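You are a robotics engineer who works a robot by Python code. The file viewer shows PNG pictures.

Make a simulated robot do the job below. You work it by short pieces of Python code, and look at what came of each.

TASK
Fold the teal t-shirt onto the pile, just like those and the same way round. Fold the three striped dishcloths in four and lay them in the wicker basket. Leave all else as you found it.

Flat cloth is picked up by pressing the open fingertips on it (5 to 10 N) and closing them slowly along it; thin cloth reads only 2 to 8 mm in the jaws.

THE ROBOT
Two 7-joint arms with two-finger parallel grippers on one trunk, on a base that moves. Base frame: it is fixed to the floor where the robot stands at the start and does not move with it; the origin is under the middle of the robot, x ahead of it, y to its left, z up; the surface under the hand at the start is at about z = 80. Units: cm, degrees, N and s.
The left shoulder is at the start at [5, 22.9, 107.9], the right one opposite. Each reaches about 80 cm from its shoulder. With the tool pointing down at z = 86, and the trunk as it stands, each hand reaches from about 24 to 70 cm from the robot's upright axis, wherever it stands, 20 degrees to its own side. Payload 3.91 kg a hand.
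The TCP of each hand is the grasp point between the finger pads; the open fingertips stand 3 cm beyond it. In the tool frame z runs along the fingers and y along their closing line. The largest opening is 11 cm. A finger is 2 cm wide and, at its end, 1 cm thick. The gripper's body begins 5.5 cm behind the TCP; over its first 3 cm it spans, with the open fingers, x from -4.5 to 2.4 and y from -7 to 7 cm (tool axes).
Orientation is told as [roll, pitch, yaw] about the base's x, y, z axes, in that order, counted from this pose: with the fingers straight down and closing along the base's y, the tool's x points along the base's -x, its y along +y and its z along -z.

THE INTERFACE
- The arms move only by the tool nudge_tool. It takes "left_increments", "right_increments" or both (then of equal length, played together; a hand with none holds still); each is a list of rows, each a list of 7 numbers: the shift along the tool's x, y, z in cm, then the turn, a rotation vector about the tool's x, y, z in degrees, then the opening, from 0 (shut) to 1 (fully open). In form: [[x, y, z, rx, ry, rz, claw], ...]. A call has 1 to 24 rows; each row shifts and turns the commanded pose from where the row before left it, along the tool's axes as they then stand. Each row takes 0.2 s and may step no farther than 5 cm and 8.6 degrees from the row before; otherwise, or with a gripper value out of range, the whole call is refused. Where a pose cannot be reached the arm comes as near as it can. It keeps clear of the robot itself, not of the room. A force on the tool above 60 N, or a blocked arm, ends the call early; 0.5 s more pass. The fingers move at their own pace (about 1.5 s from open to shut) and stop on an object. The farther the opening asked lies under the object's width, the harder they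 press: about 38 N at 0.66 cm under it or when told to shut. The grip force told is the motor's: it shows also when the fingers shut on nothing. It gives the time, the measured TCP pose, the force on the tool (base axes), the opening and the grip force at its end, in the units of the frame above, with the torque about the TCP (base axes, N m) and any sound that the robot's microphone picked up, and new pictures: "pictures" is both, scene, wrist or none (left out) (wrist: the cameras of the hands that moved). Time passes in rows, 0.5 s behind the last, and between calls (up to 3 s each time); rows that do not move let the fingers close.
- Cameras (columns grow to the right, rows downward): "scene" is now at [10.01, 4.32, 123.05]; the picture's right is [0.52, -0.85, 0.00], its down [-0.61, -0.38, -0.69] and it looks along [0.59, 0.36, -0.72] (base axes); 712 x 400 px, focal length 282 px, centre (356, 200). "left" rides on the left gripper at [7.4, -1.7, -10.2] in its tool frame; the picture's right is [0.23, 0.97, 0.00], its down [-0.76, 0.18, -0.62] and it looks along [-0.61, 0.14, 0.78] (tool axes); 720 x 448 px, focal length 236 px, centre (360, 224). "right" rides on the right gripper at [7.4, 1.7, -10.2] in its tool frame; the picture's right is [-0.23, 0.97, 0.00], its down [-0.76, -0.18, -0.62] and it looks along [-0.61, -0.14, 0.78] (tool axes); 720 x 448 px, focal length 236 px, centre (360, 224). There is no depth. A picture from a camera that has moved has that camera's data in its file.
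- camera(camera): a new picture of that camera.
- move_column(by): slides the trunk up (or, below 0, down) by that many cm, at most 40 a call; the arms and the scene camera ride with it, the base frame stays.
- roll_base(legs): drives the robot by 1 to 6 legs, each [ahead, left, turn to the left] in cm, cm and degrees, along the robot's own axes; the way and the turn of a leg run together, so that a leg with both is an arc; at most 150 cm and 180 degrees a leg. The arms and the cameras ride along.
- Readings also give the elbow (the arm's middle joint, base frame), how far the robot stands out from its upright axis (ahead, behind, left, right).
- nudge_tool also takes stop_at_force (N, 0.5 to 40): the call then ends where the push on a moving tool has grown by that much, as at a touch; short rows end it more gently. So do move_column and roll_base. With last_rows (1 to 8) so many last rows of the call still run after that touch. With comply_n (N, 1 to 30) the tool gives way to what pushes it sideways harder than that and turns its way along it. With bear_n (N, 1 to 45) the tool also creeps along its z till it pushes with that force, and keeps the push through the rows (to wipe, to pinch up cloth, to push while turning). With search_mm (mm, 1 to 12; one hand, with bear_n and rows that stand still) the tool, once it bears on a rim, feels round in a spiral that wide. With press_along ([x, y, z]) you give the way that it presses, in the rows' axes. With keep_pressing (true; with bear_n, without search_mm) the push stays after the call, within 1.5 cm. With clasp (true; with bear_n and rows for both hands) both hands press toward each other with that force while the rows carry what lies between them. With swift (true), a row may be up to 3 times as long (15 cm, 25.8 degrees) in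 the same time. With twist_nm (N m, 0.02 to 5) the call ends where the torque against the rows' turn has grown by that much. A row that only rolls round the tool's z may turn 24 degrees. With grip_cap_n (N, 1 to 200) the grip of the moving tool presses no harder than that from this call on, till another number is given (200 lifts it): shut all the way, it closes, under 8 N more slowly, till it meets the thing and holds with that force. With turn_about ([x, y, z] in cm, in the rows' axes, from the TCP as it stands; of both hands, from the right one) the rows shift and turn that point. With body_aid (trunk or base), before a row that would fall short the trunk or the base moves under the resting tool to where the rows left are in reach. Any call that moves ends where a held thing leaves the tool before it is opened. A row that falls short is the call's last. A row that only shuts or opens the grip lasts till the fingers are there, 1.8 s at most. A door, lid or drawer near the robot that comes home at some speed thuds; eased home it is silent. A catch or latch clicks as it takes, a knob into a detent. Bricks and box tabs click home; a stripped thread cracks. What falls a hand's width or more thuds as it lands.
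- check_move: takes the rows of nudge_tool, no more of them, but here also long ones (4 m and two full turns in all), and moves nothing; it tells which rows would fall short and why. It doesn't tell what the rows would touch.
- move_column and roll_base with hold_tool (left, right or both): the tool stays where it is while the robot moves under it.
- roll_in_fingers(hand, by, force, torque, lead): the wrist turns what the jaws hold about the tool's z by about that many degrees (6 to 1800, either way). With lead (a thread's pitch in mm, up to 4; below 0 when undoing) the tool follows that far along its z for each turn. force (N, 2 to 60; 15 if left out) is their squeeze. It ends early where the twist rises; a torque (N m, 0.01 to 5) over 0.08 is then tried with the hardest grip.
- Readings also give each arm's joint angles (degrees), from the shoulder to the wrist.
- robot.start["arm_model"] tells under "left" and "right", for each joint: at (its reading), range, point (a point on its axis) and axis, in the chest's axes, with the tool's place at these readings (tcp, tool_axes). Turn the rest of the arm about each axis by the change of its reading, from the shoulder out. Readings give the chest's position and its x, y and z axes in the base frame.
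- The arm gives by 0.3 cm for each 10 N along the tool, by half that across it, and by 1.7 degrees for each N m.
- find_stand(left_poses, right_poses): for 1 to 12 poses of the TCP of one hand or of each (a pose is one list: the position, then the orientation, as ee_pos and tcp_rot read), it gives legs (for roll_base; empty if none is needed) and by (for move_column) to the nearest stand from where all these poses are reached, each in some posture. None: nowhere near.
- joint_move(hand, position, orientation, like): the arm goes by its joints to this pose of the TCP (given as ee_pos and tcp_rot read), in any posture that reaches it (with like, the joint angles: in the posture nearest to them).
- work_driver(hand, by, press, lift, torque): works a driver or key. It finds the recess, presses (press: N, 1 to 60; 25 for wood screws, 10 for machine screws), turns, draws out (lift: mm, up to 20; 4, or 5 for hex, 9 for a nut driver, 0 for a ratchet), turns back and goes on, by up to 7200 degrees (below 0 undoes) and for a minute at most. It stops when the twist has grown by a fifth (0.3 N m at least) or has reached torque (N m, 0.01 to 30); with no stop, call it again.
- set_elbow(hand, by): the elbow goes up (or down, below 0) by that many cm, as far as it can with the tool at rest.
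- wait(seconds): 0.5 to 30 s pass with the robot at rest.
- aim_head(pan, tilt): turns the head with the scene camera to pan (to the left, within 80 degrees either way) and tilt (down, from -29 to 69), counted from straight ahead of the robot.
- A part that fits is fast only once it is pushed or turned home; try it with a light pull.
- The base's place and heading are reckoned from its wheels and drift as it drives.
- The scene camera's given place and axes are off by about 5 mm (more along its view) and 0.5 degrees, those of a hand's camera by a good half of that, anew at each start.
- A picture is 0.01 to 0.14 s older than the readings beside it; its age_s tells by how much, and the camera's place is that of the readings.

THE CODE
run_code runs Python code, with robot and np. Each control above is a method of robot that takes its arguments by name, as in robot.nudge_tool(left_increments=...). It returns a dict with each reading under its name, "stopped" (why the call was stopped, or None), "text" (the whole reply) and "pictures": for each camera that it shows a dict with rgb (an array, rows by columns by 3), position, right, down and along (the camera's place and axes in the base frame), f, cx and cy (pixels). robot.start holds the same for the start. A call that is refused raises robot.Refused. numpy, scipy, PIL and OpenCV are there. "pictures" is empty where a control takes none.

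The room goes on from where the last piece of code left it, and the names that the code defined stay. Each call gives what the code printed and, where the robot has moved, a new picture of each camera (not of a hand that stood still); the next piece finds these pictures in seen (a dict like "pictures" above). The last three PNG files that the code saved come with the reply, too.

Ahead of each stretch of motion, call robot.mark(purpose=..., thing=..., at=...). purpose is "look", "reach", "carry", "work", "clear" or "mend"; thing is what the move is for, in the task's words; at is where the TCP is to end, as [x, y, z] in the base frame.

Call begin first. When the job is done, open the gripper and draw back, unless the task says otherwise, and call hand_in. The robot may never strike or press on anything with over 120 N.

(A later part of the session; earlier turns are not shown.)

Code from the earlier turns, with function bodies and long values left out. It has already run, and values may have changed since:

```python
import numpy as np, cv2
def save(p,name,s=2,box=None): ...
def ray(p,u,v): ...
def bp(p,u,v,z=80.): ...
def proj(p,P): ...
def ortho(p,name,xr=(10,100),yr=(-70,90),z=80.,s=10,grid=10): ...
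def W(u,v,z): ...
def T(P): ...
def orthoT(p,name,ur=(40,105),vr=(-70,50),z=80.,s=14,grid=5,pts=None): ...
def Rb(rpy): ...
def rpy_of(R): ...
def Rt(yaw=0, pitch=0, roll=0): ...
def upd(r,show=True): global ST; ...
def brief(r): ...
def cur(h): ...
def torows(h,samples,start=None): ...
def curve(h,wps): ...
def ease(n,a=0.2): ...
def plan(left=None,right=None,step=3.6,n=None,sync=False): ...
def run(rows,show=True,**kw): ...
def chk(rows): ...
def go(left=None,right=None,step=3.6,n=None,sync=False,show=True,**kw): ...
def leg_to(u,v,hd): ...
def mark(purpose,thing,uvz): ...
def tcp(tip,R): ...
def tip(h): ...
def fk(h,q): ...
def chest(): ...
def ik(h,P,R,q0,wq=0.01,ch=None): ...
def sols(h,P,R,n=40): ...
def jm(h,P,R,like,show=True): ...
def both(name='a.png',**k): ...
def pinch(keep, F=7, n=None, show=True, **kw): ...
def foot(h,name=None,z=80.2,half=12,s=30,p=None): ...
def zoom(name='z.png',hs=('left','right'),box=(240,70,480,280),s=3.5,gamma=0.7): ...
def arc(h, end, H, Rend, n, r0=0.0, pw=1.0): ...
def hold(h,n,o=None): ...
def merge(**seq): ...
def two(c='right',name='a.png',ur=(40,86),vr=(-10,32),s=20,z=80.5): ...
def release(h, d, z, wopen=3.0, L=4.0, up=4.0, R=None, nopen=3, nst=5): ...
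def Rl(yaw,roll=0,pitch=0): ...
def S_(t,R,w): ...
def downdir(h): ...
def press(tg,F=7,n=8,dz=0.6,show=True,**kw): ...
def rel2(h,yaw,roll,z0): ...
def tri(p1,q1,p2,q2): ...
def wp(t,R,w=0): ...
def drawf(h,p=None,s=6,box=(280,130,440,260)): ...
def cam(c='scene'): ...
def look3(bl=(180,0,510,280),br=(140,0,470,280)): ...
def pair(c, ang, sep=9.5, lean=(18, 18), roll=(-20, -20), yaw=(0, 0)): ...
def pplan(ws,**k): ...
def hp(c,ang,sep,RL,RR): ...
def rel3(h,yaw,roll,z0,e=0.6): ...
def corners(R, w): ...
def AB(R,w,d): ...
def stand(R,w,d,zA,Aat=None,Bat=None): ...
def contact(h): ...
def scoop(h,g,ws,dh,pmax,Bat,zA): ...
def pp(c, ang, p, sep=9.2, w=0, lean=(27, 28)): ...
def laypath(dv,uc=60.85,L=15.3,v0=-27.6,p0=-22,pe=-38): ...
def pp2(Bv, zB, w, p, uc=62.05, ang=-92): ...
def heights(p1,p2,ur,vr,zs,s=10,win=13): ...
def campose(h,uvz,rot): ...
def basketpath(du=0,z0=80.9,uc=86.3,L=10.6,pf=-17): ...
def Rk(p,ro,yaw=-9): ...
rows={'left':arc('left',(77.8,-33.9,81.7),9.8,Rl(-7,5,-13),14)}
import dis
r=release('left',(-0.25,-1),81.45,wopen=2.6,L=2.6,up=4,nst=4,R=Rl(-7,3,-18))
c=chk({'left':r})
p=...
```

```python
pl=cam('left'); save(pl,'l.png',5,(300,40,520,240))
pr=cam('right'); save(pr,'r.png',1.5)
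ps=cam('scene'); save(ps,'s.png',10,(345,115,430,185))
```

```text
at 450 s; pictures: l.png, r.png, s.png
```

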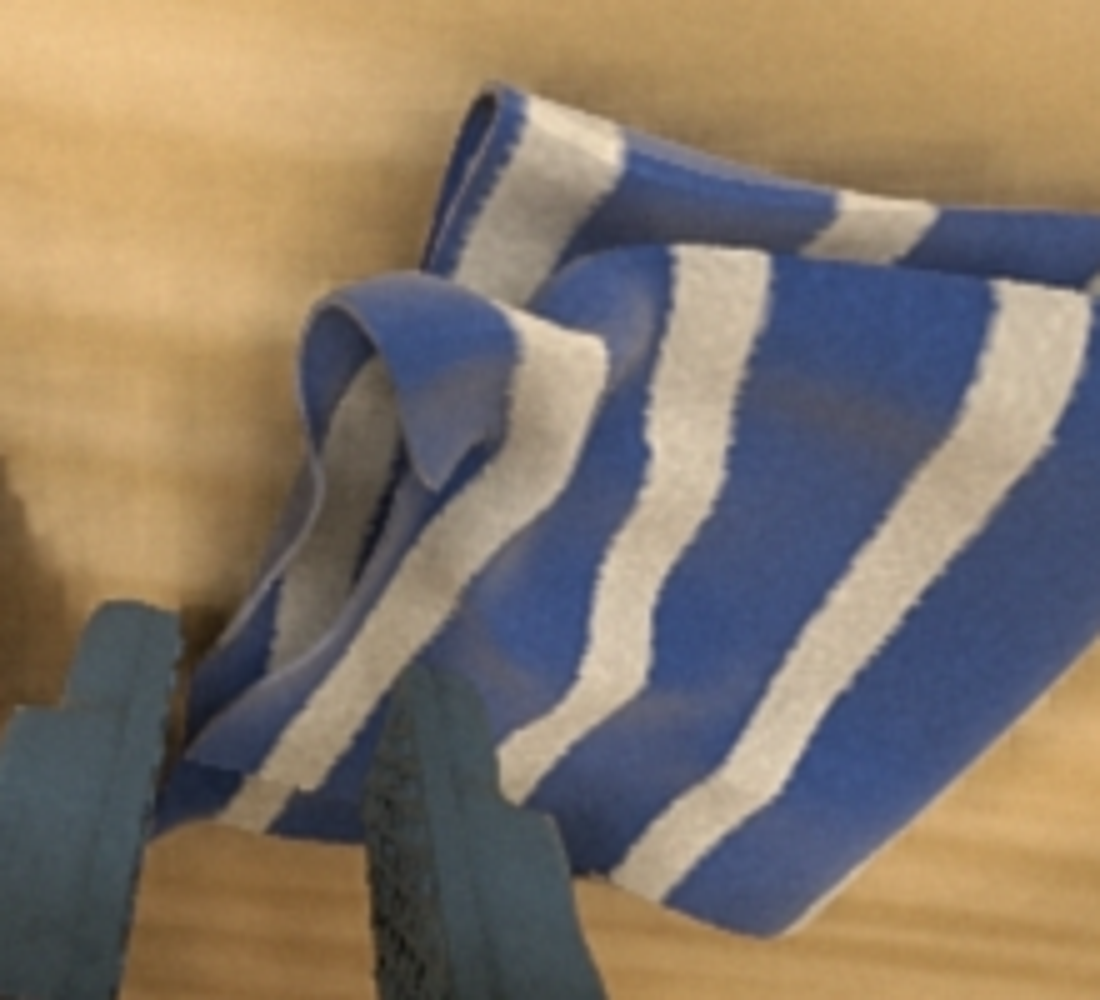

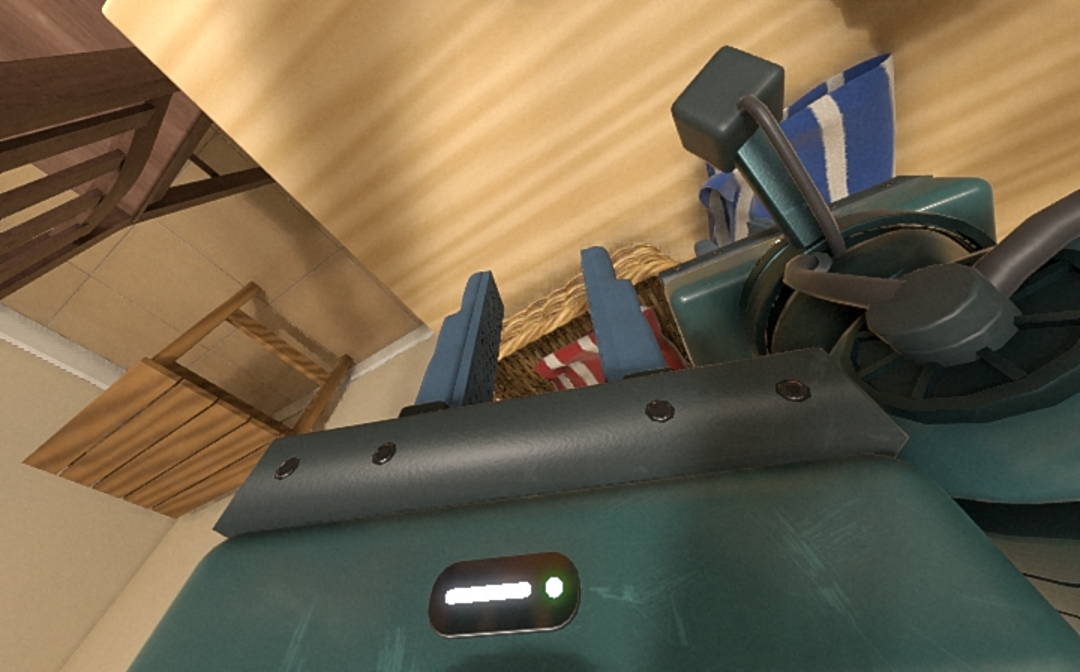

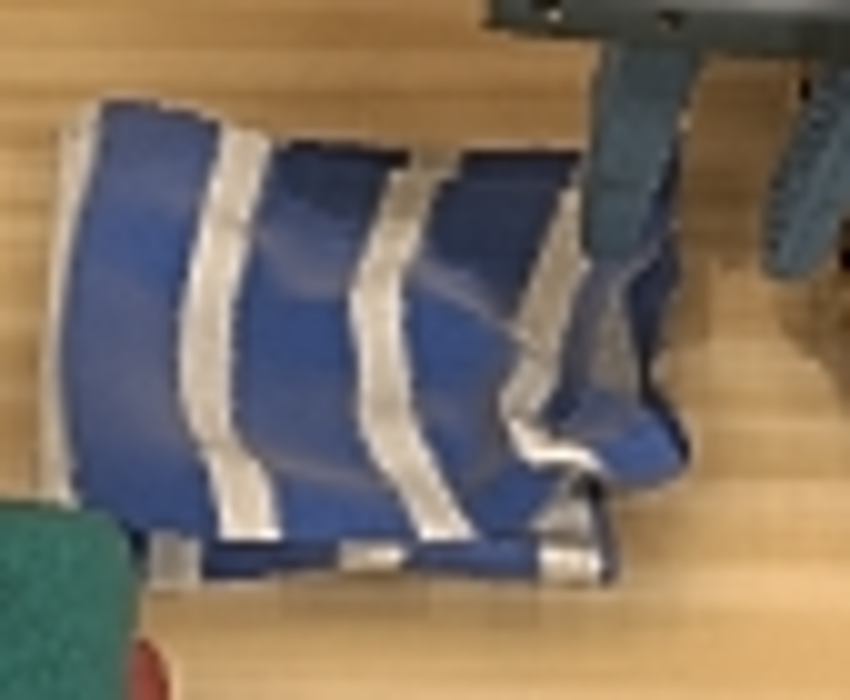

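```python
def L_(x,y): return (300+x/5,40+y/5)
def S2(x,y): return (345+x/10,115+y/10)
print(tri(ps,S2(688,455),pl,L_(310,330)))
print('near-right bottom corner',tri(ps,S2(612,578),pl,L_(490,88)))
print('stripe kink',tri(ps,S2(520,445),pl,L_(600,345)))
print('stripe2 near',tri(ps,S2(445,538),pl,L_(720,250)))
print('stripe3 near',tri(ps,S2(250,540),pl,L_(1040,285)))
print('far left',tri(ps,S2(100,103),pl,L_(780,935)))
save(pr,'r.png',8,(440,90,520,180))
orthoT(pl,'o.png',(66,90),(-44,-18),z=81,s=36,grid=2)
```

```text
(array([ 74.5, -38.4,  81. ]), 0.49)
near-right bottom corner (array([ 71.7, -36.7,  80.2]), 0.55)
stripe kink (array([ 73.8, -34.8,  81.7]), 0.67)
stripe2 near (array([ 73.1, -33.3,  80. ]), 0.25)
stripe3 near (array([ 72.8, -29.1,  80.4]), 0.13)
far left (array([ 86.5, -26.1,  81.4]), 0.67)
at 450 s; pictures: r.png, o.png
```

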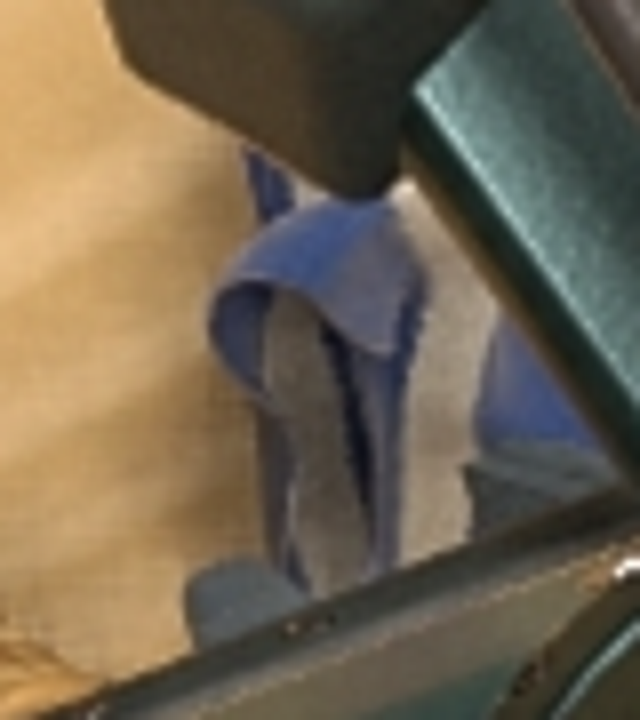

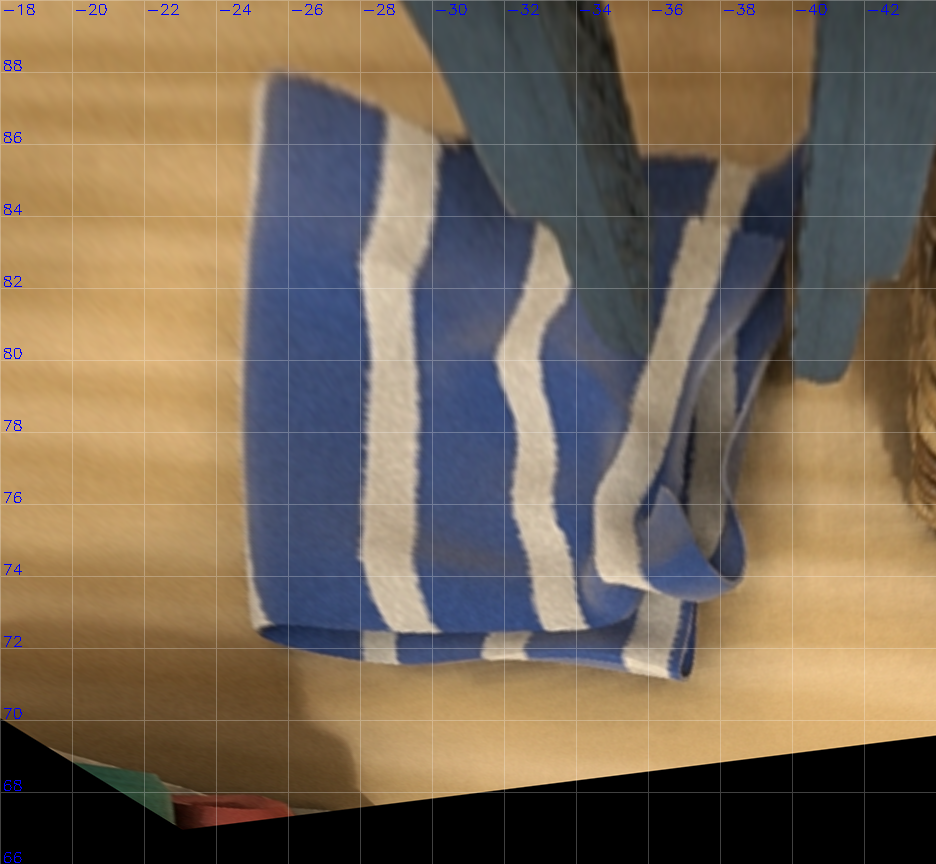

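```python
Rs=Rl(-7,-5,-18)
pts=[((78.6,-37.6,85.0),Rl(-7,0,-18),1.7),((80.0,-36.8,83.6),Rs,0.8),((80.0,-36.6,82.2),Rs,0.5),((79.0,-36.6,81.6),Rs,0.5),((77.8,-36.6,81.5),Rs,0.5),((76.6,-36.6,81.4),Rs,0.5),((75.4,-36.6,81.3),Rs,0.5),((74.2,-36.6,81.2),Rs,0.5),((73,-36.6,81.15),Rs,0.5),((71.8,-36.6,81.15),Rs,0.5),((70.6,-36.6,81.6),Rs,0.5),((69.8,-36.2,83.5),Rs,0.5),((70.2,-35,86.5),Rs,0.5),((71.5,-33,89.5),Rs,0.5)]
r=torows('left',[S_(*p) for p in pts])
c=chk({'left':r}); print(c['text'][:500]); print(np.round(r,1))
```

```text
rows 14 | every row is in reach
every row is in reach
[[-1.6  1.4  1.1  2.9 -0.   0.4  0.2]
 [-0.8  1.2  1.7  5.  -0.  -0.   0.1]
 [ 0.5  0.3  1.3  0.   0.   0.   0. ]
 [ 1.1 -0.1  0.3  0.   0.   0.   0. ]
 [ 1.2 -0.2 -0.3  0.   0.   0.   0. ]
 [ 1.2 -0.2 -0.3  0.   0.   0.   0. ]
 [ 1.2 -0.2 -0.3  0.   0.   0.   0. ]
 [ 1.2 -0.2 -0.3  0.   0.   0.   0. ]
 [ 1.1 -0.2 -0.3  0.   0.   0.   0. ]
 [ 1.1 -0.2 -0.4  0.   0.   0.   0. ]
 [ 1.  -0.2 -0.8  0.   0.   0.   0. ]
 [ 0.2  0.1 -2.1  0.   0.   0.   0. ]
 [-1.2  1.  -2.9  0.   0.   0.   0. ]
 [-1.9  1.9 -2.7  0.   0.   0.   0. ]]
at 450 s; pictures: scene
```

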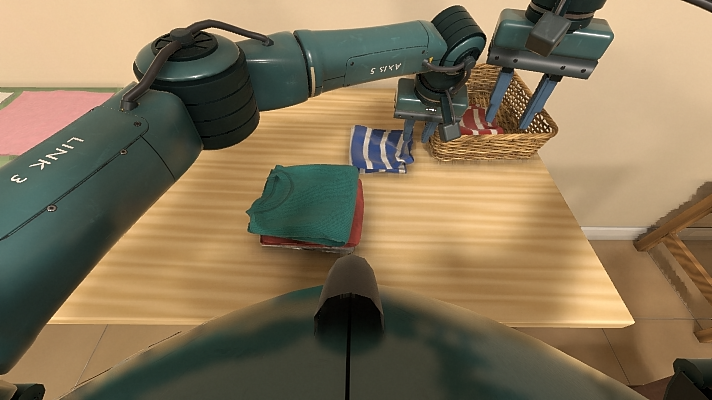

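```python
mark('work','blue striped dishcloth',(71.5,-33,89.5))
run({'left':r})
pl=cam('left'); orthoT(pl,'o.png',(66,90),(-44,-18),z=81,s=36,grid=2)
ps=cam('scene'); save(ps,'s.png',10,(345,115,430,185))
```

```text
t 452.8 stopped None
  left uvz [ 70.61 -32.68  92.33] rot [ -4.8 -18.2  -7.2] F [0.1 0.6 0.4] w 0.52 gf 0.1 elb [ 57.  -1. 110.] q [  93.    7.  -89.   86. -103.   81. -108.]
  right uvz [ 66.05 -48.04  99.98] rot [  0.1   0.4 -20. ] F [ 0.3 -0.1  0.1] w 3.59 gf 0.0 elb [ 48. -71. 112.] q [ 101.   48.  -84.  102.  -79.  102. -105.]
  base uv [ 21.  -26.4] hd 13.8 chest z 107.96
  > left joints allow a turn about the tool's z of: [60.0, -300.0]
at 453 s; pictures: scene, left, o.png, s.png
```

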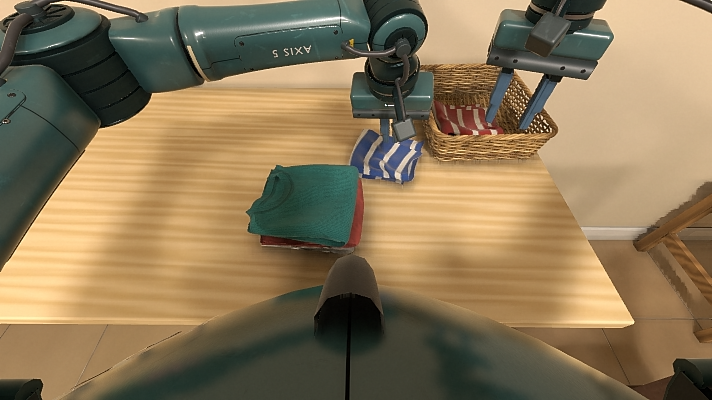

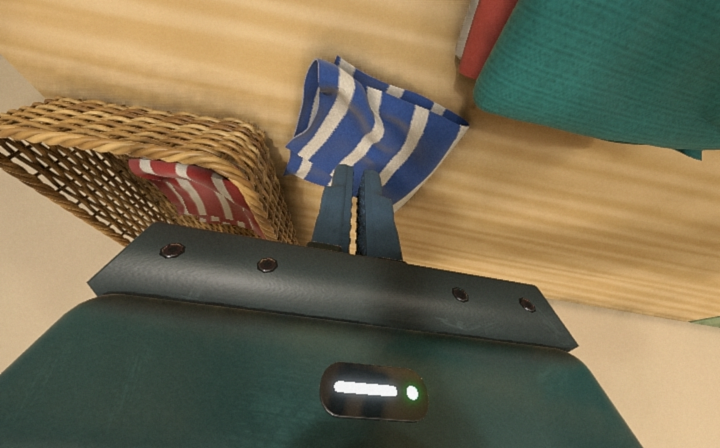

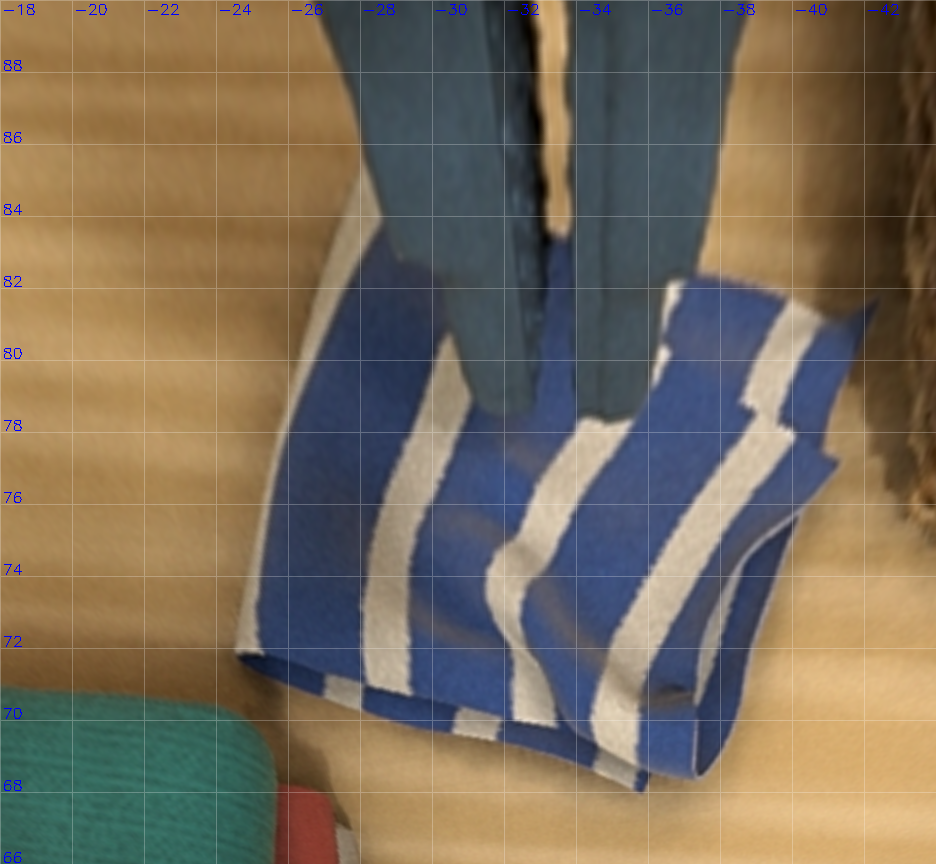

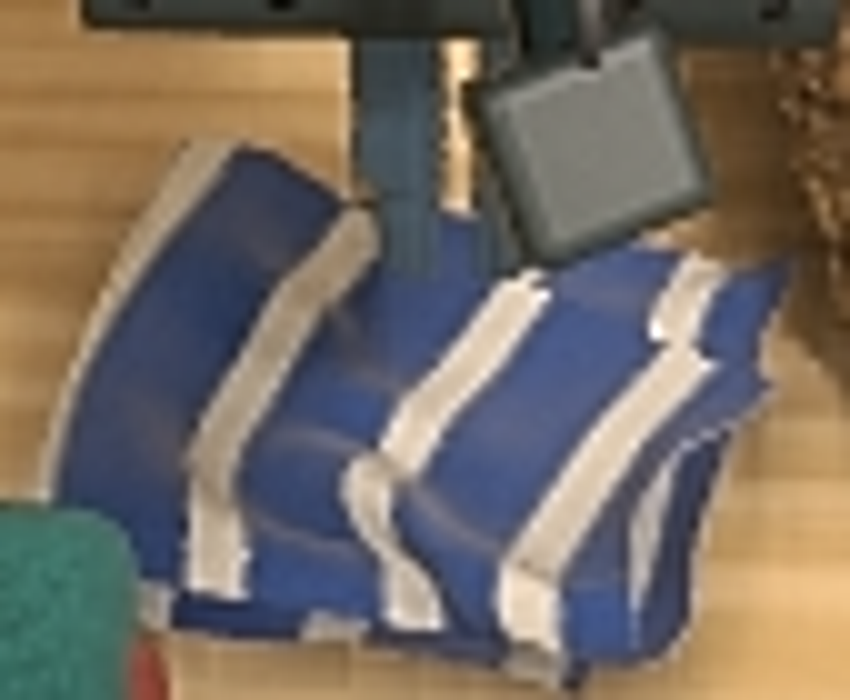

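```python
save(pl,'l.png',6,(270,45,480,215))
pr=cam('right'); save(pr,'r.png',6,(440,20,620,180))
```

```text
at 453 s; pictures: l.png, r.png
```

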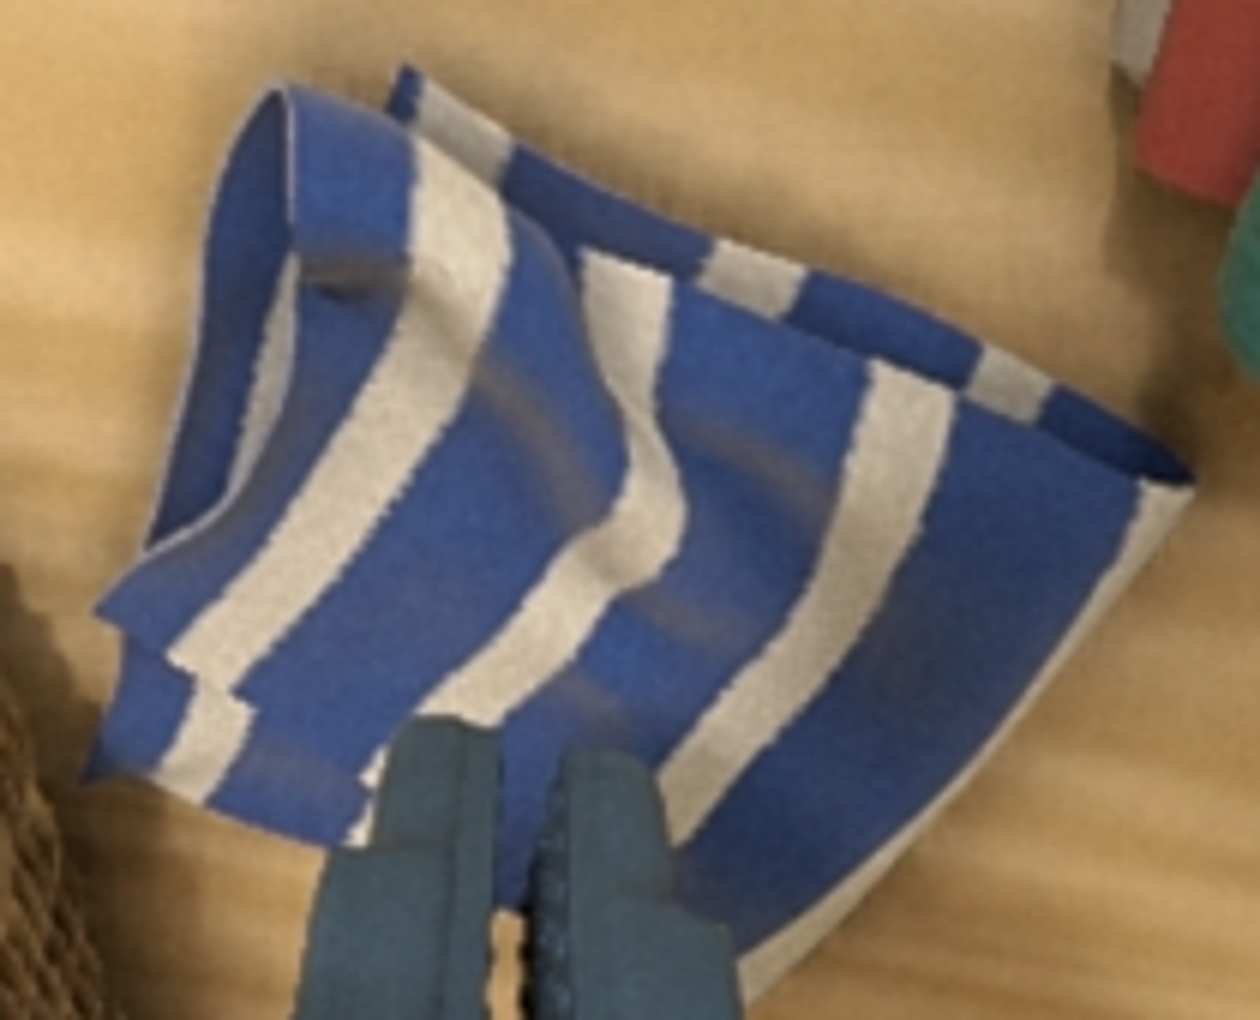

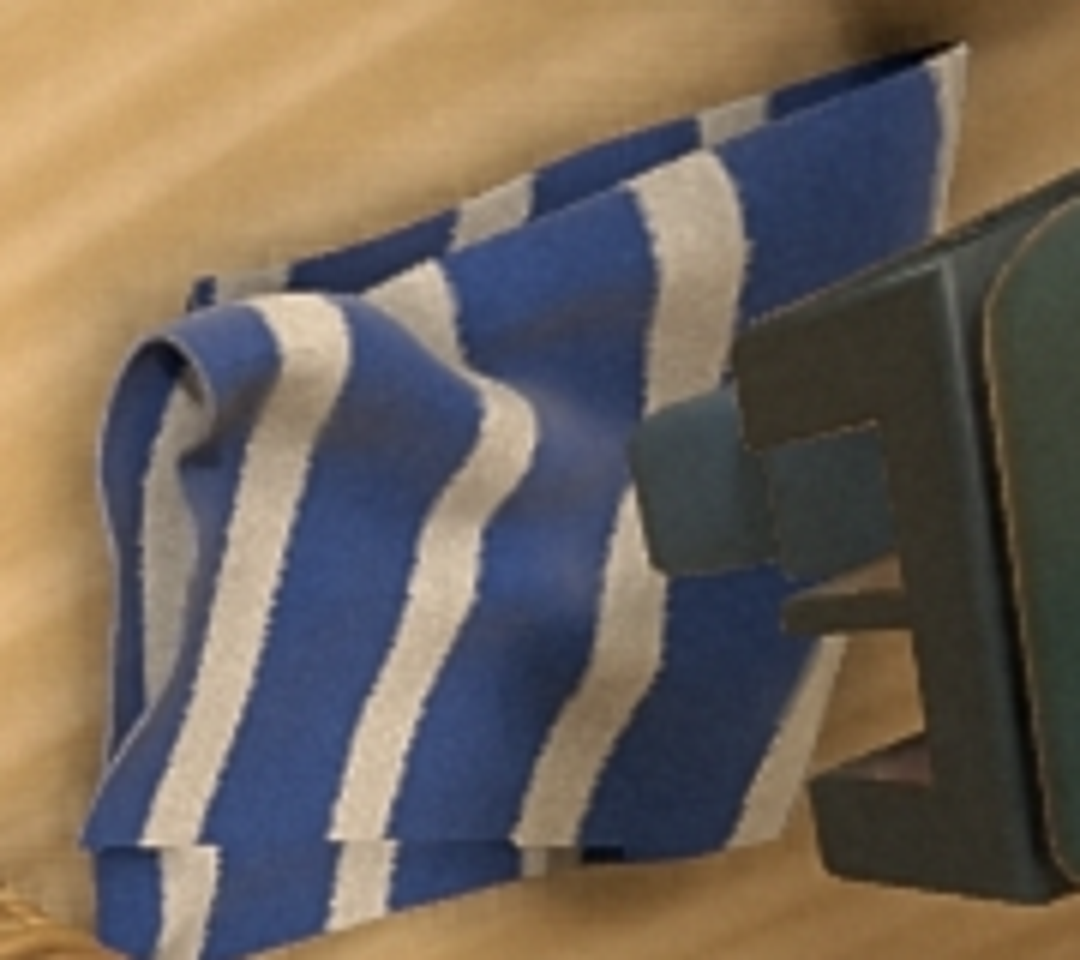

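```python
Rg=Rl(-15,-8,0)
d=np.array([np.sin(np.radians(15)),np.cos(np.radians(15)),0])
edge=np.array([78.5,-25.7,0])
c0=edge+d*0.8-d*2.0
print(c0)
rows=plan(left=[wp((70,-22,96),Rl(-5,0,-10),0.5),wp((62,-2,99),Rl(0,0,0),3)],
          right=[wp((67,-46,96),Rl(-19,-1,0),3.6),wp((74,-36,92),Rl(-16,-6,0),4),wp((c0[0],c0[1],85),Rg,4)],step=3.4)
print({k:len(v) for k,v in rows.items()})
print(np.round(rows['left'],1));print(np.round(rows['right'],1))
c=chk(rows); print(c['text'][:400])
```

```text
[ 78.18941715 -26.85911099   0.        ]
{'left': 12, 'right': 12}
[[-0.1  0.9 -0.9 -0.5  0.8 -0.2  0. ]
 [-0.2  2.  -1.9 -1.1  1.7 -0.5  0. ]
 [ 0.   2.6 -2.2 -1.4  2.1 -0.7  0. ]
 [ 0.3  2.7 -1.8 -1.4  2.1 -0.7  0. ]
 [ 0.6  2.8 -1.1 -1.   1.9 -0.7  0.1]
 [ 0.8  2.9 -0.9 -0.1  1.5 -0.8  0.1]
 [ 1.   2.9 -0.8 -0.1  1.5 -0.8  0.1]
 [ 1.2  3.  -0.7 -0.1  1.5 -0.8  0.2]
 [ 1.4  3.1 -0.6 -0.1  1.5 -0.8  0.2]
 [ 1.5  3.1 -0.4 -0.1  1.5 -0.8  0.2]
 [ 1.3  2.5 -0.1 -0.1  1.2 -0.6  0.3]
 [ 0.6  1.2 -0.  -0.   0.6 -0.3  0.3]]
[[-0.1  0.9  0.4  0.4 -0.2 -0.4  0.3]
 [-0.2  1.9  0.8  0.9 -0.3 -0.7  0.3]
 [-0.6  2.5  0.8  1.  -0.  -0.6  0.3]
 [-0.8  2.6  0.6  1.  -0.  -0.6  0.3]
 [-0.9  2.5  0.6  1.  -0.  -0.6  0.4]
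 [-0.8  2.5  0.7  1.  -0.  -0.6  0.4]
 [-0.5  2.4  0.8  0.8 -0.  -0.5  0.4]
 [-0.4  2.4  1.   0.4 -0.  -0.2  0.4]
 [-0.4  2.4  1.2  0.4 -0.  -0.2  0.4]
 [-0.3  2.4  1.4  0.4 -0.  -0.2  0.4]
 [-0.2  1.8  1.2  0.3 -0.  -0.2  0.4]
 [-0.1  0.8  0.6  0.2 -0.  -0.1  0.4]]
rows 12 | every row is in reach
every row is in reach
at 453 s; pictures: scene
```

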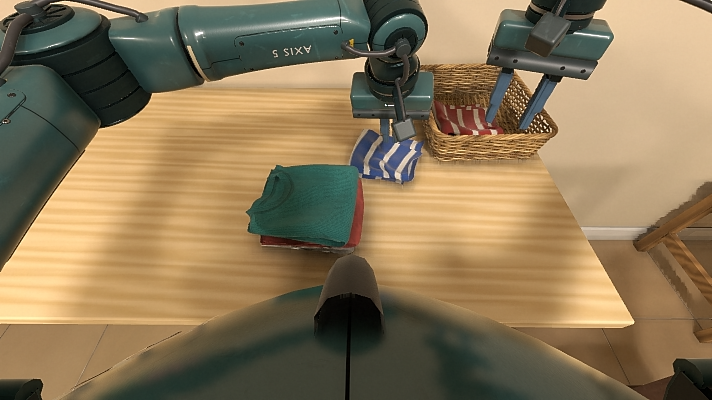

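```python
rr={'left':list(rows['left'])+[[0,0,0,0,0,0,rows['left'][-1][6]]]*2,'right':[[0,0,0,0,0,0,3.6/11]]*2+list(rows['right'])}
rr={k:[list(map(float,x)) for x in v] for k,v in rr.items()}
mark('reach','blue striped dishcloth',(c0[0],c0[1],85))
run(rr)
pr=cam('right'); foot('right','o.png',z=80.6,half=14,s=32)
ps=cam('scene'); save(ps,'s.png',6,(330,90,470,200))
```

```text
t 456.1 stopped None
  left uvz [ 62.11  -1.96 102.12] rot [0.3 0.1 0.1] F [-0.1  0.4 -0.5] w 2.85 gf 0.0 elb [ 45.  21. 113.] q [ 103.   55.  -81.  110.  -76.  106. -122.]
  right uvz [ 78.26 -26.47  87.95] rot [ -8.1  -0.3 -15.2] F [0.4 0.1 0.2] w 3.89 gf 0.0 elb [ 57. -44. 108.] q [  90.   -5.  -94.   42.  -91.   95. -118.]
  base uv [ 21.  -26.4] hd 13.8 chest z 107.86
  > left joints allow a turn about the tool's z of: [50.0, -300.0]
  > right joints allow a turn about the tool's z of: [290.0, -50.0]
at 456 s; pictures: scene, right, left, o.png, s.png
```

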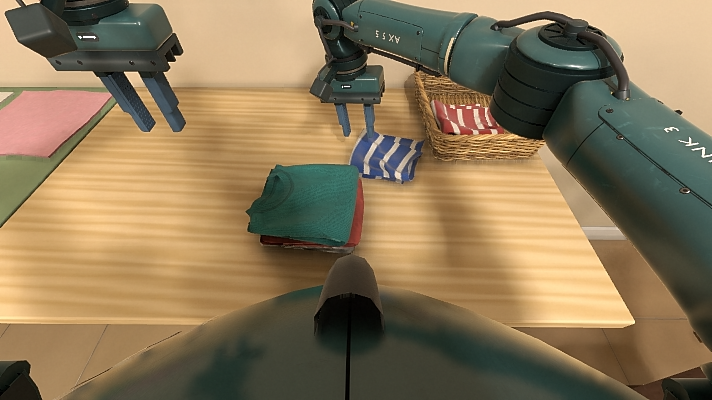

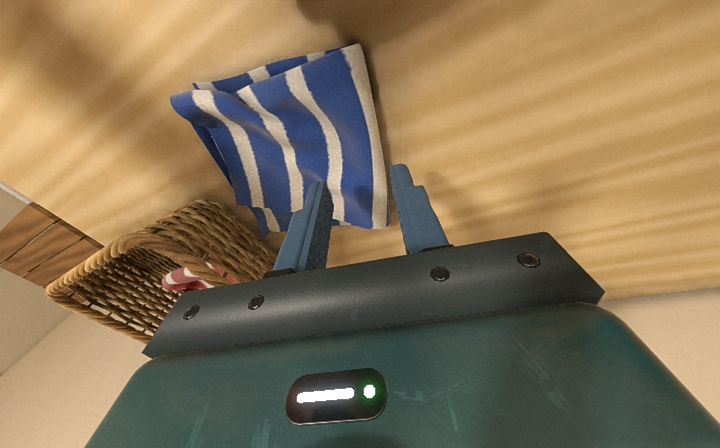

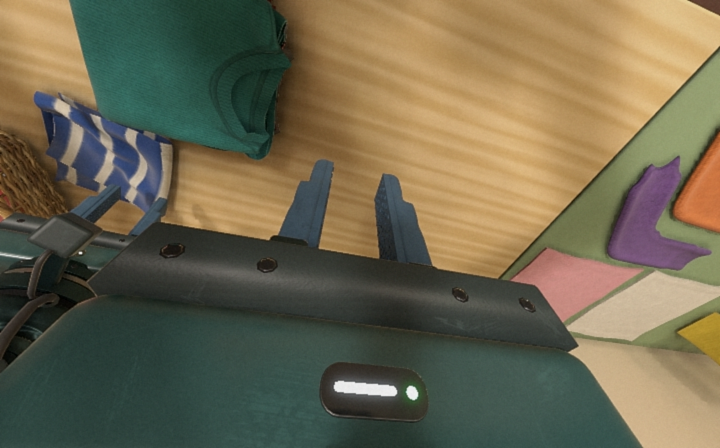

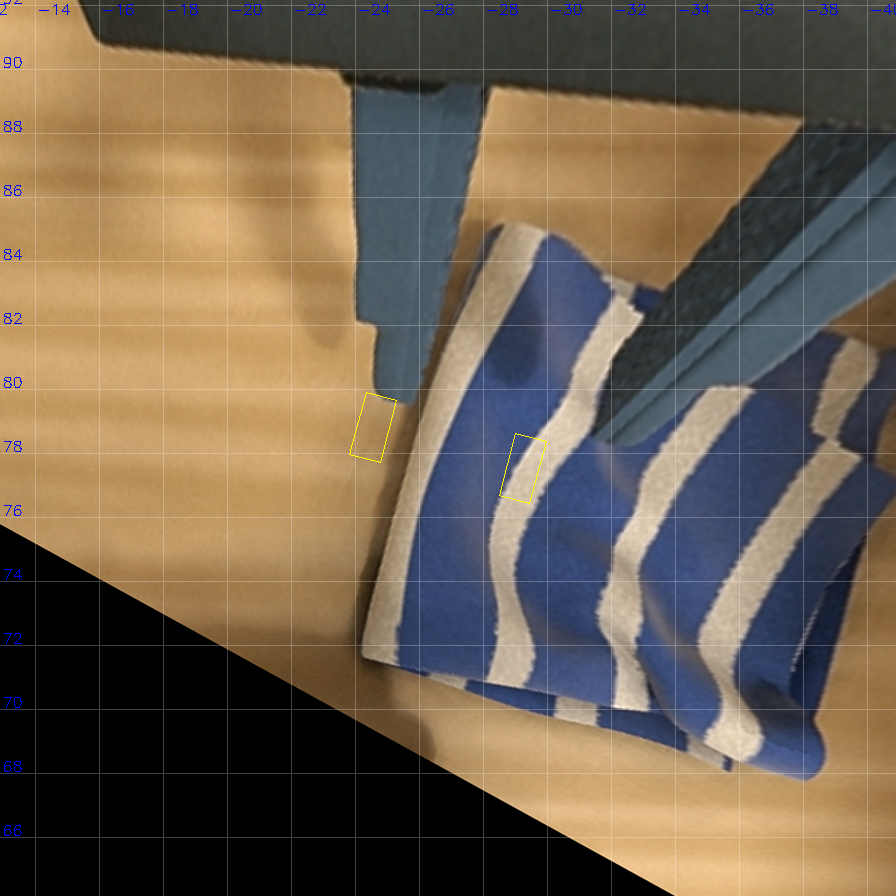

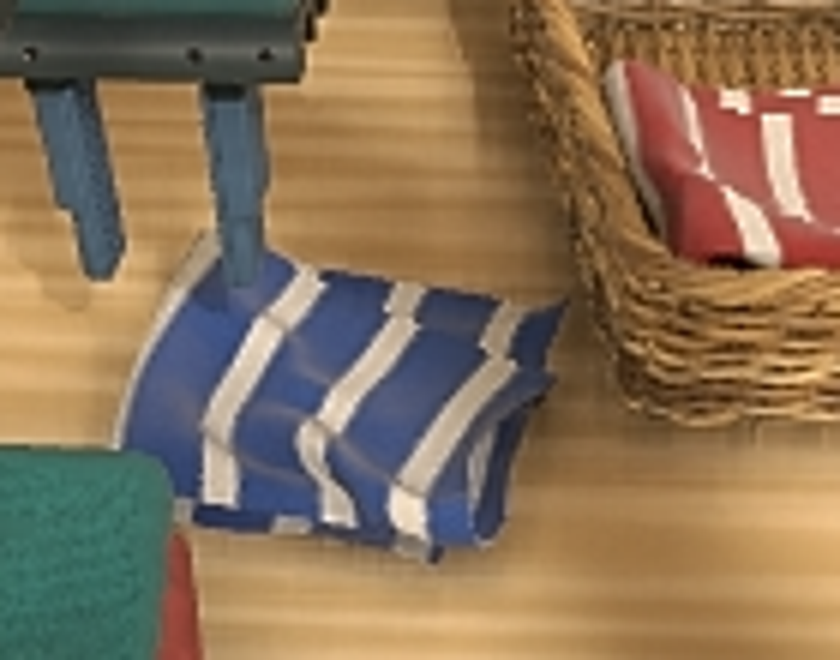

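```python
c1=c0+np.array([-0.3,0.15,0])
go(right=[wp((c1[0],c1[1],81.1),Rg,4)],step=2.0)
press({'right':None},F=6,n=5,dz=0.6)
pinch({'right':(-d[0],-d[1])},F=6)
save(cam('right'),'r.png',1.5)
```

```text
t 457.1 stopped None
  left uvz [ 62.12  -1.97 102.12] rot [0.3 0.1 0.1] F [ 0.1  0.4 -0.5] w 2.85 gf 0.1 elb [ 45.  21. 113.] q [ 103.   55.  -81.  110.  -76.  106. -122.]
  right uvz [ 78.12 -26.28  84.04] rot [ -8.1   0.1 -14.7] F [ 0.1 -0.1  0.3] w 3.89 gf 0.0 elb [ 57. -44. 106.] q [  86.   -6.  -95.   41.  -93.   92. -119.]
  base uv [ 21.  -26.4] hd 13.8 chest z 107.86
  > right joints allow a turn about the tool's z of: [290.0, -50.0]
t 458.3 stopped None
  left uvz [ 62.02  -1.98 102.05] rot [0.3 0.1 0.1] F [ 0.5  0.3 -0.2] w 2.85 gf 0.2 elb [ 45.  21. 112.] q [ 103.   55.  -81.  110.  -76.  106. -122.]
  right uvz [ 78.05 -26.34  83.42] rot [ -7.8   0.1 -14.7] F [-0.4 -1.3  7.4] w 3.85 gf 0.1 elb [ 57. -44. 105.] q [  86.   -5.  -95.   41.  -93.   91. -118.]
  base uv [ 21.  -26.4] hd 13.8 chest z 107.85
  > right joints allow a turn about the tool's z of: [290.0, -50.0]
t 461.3 stopped None
  left uvz [ 62.04  -1.98 102.08] rot [0.3 0.1 0.1] F [ 0.4  0.1 -0.2] w 2.85 gf 0.1 elb [ 45.  21. 112.] q [ 103.   55.  -81.  110.  -76.  106. -122.]
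  right uvz [ 77.63 -28.16  83.36] rot [ -8.3   0.  -14.7] F [ 0.8 -0.1  4.9] w 0.33 gf 38.3 elb [ 57. -46. 106.] q [  86.   -1.  -96.   48.  -93.   91. -117.]
  base uv [ 21.  -26.4] hd 13.8 chest z 107.86
  > right joints allow a turn about the tool's z of: [290.0, -50.0]
at 461 s; pictures: scene, right, r.png
```

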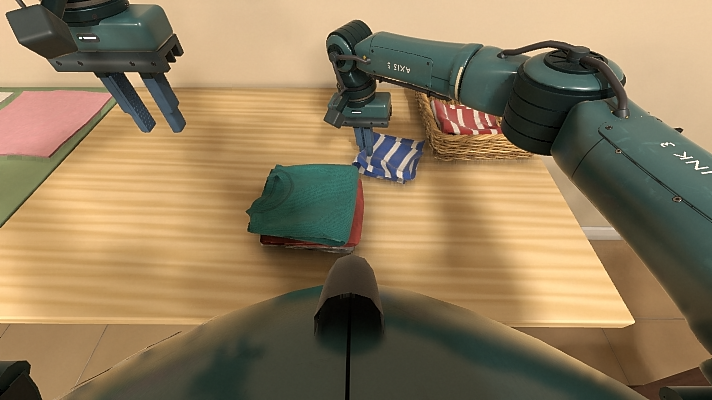

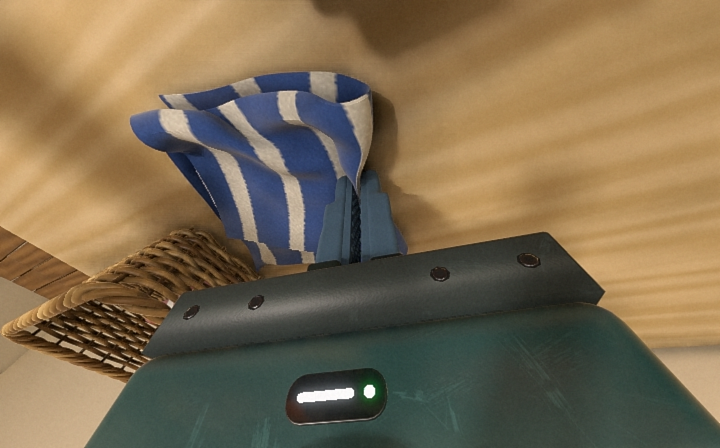

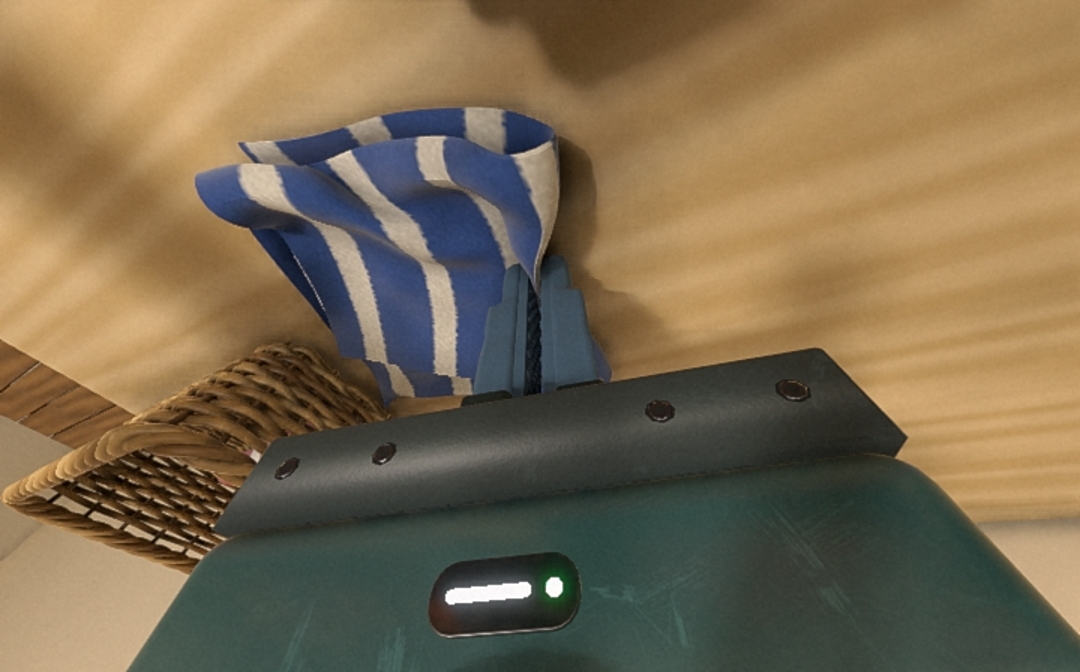

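```python
pr=cam('right'); save(pr,'r.png',6,(270,55,440,275))
pl=cam('left'); save(pl,'l.png',6,(10,70,200,250))
ps=cam('scene'); save(ps,'s.png',10,(335,115,430,190))
```

```text
at 461 s; pictures: r.png, l.png, s.png
```

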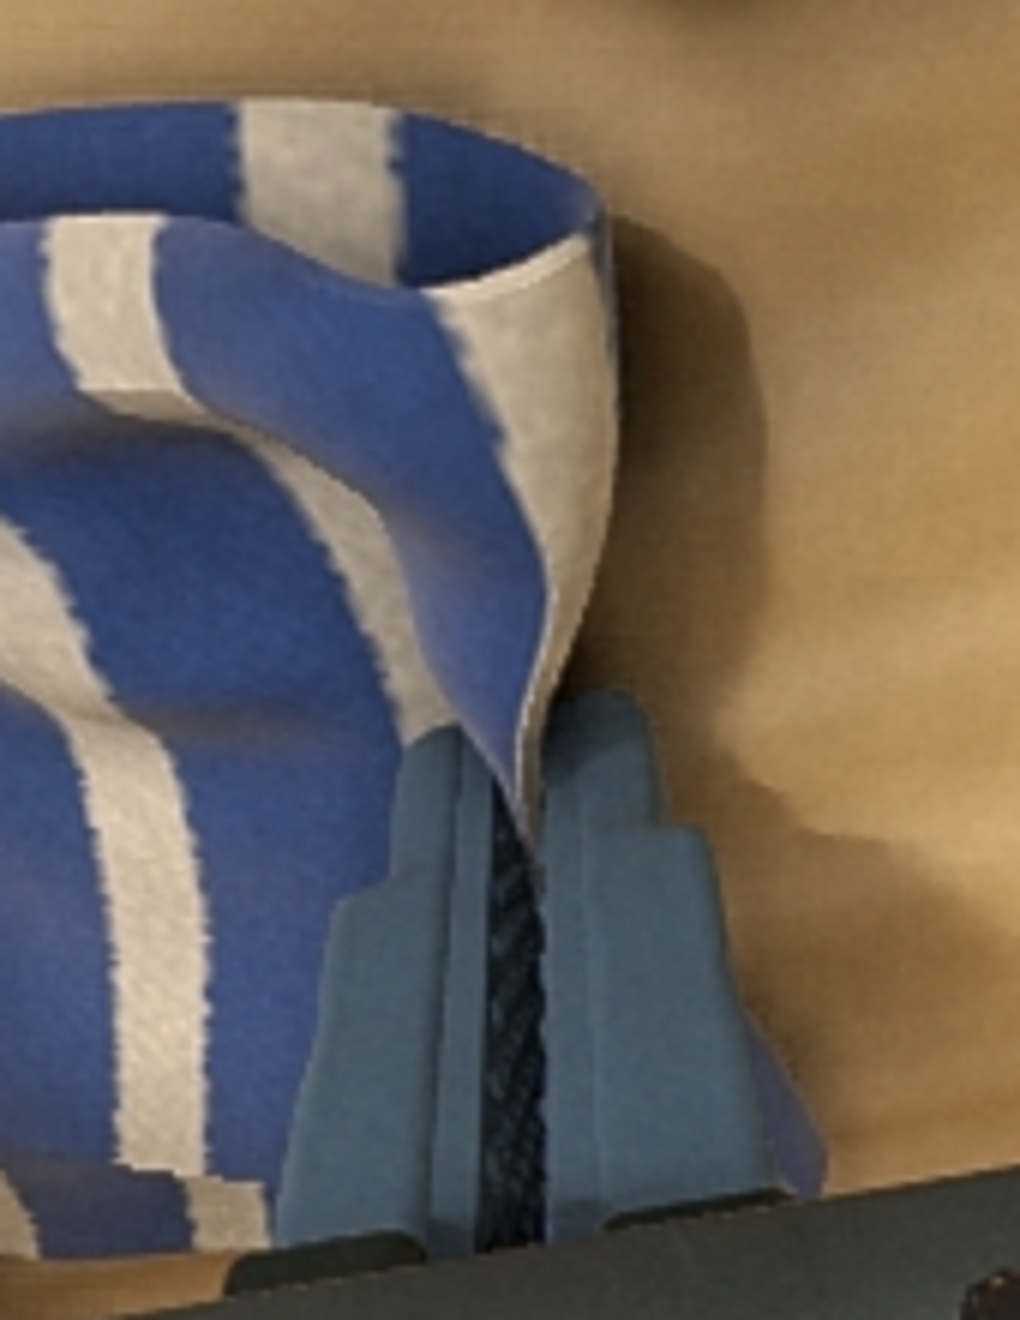

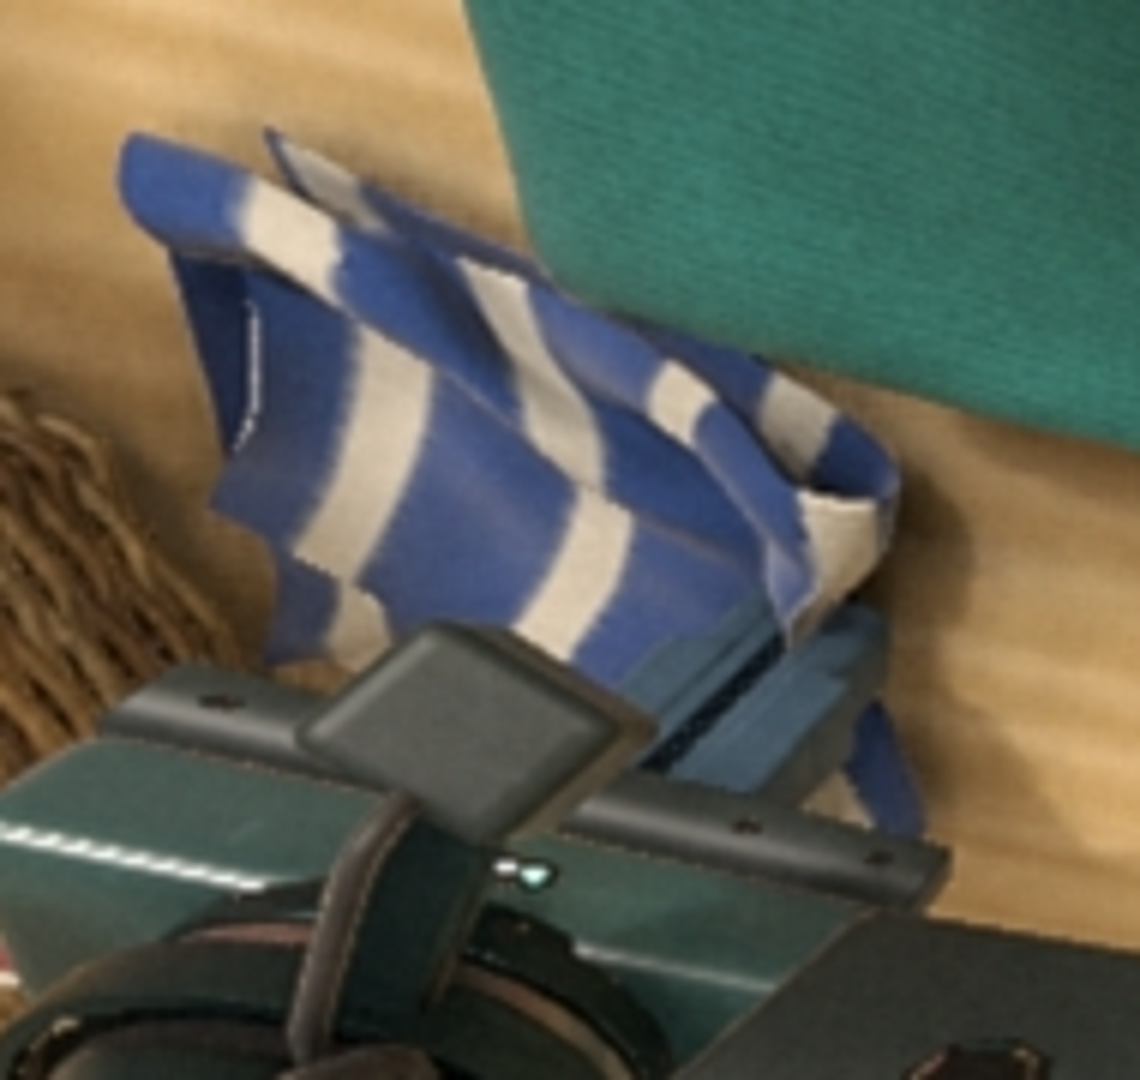

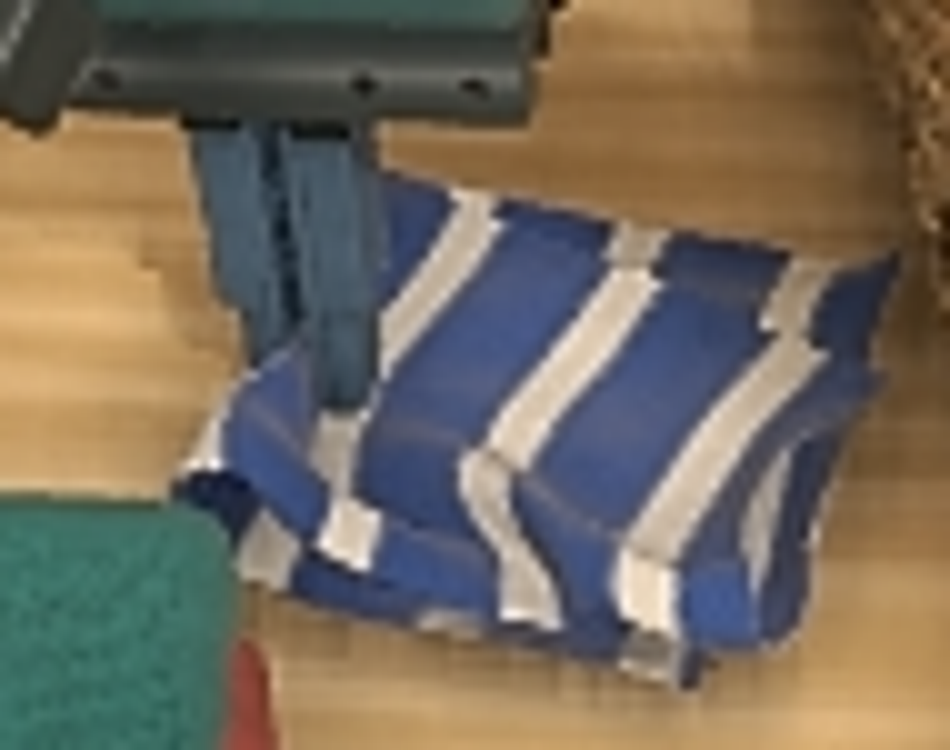

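```python
t=tip('right'); print(t)
mark('carry','blue striped dishcloth',(76,-34,97))
go(right=[wp((t[0]-0.1,t[1]-0.6,84),Rg,0),wp((t[0]-0.6,t[1]-2.5,89),Rl(-15,-7,0),0),wp((76,-34,97),Rl(-13,-5,0),0)],step=2.0)
pr=cam('right'); save(pr,'r.png',4,(220,60,480,290))
pl=cam('left'); save(pl,'l.png',6,(0,70,190,270))
ps=cam('scene'); save(ps,'s.png',7,(335,50,450,190))
```

```text
[ 77.52418337 -28.5766833   80.39142263]
t 463.9 stopped None
  left uvz [ 62.07  -1.97 102.05] rot [0.3 0.1 0.1] F [ 0.1 -0.  -0.3] w 2.85 gf 0.2 elb [ 45.  21. 112.] q [ 103.   55.  -81.  110.  -76.  106. -122.]
  right uvz [ 76.06 -33.7   99.77] rot [ -5.    0.3 -13.4] F [ 0.1 -0.  -0.1] w 0.33 gf 37.8 elb [ 56. -54. 114.] q [ 101.   13.  -87.   63.  -85.  104. -116.]
  base uv [ 21.  -26.4] hd 13.8 chest z 107.86
  > right joints allow a turn about the tool's z of: [290.0, -50.0]
at 465 s; pictures: scene, right, r.png, l.png, s.png
```

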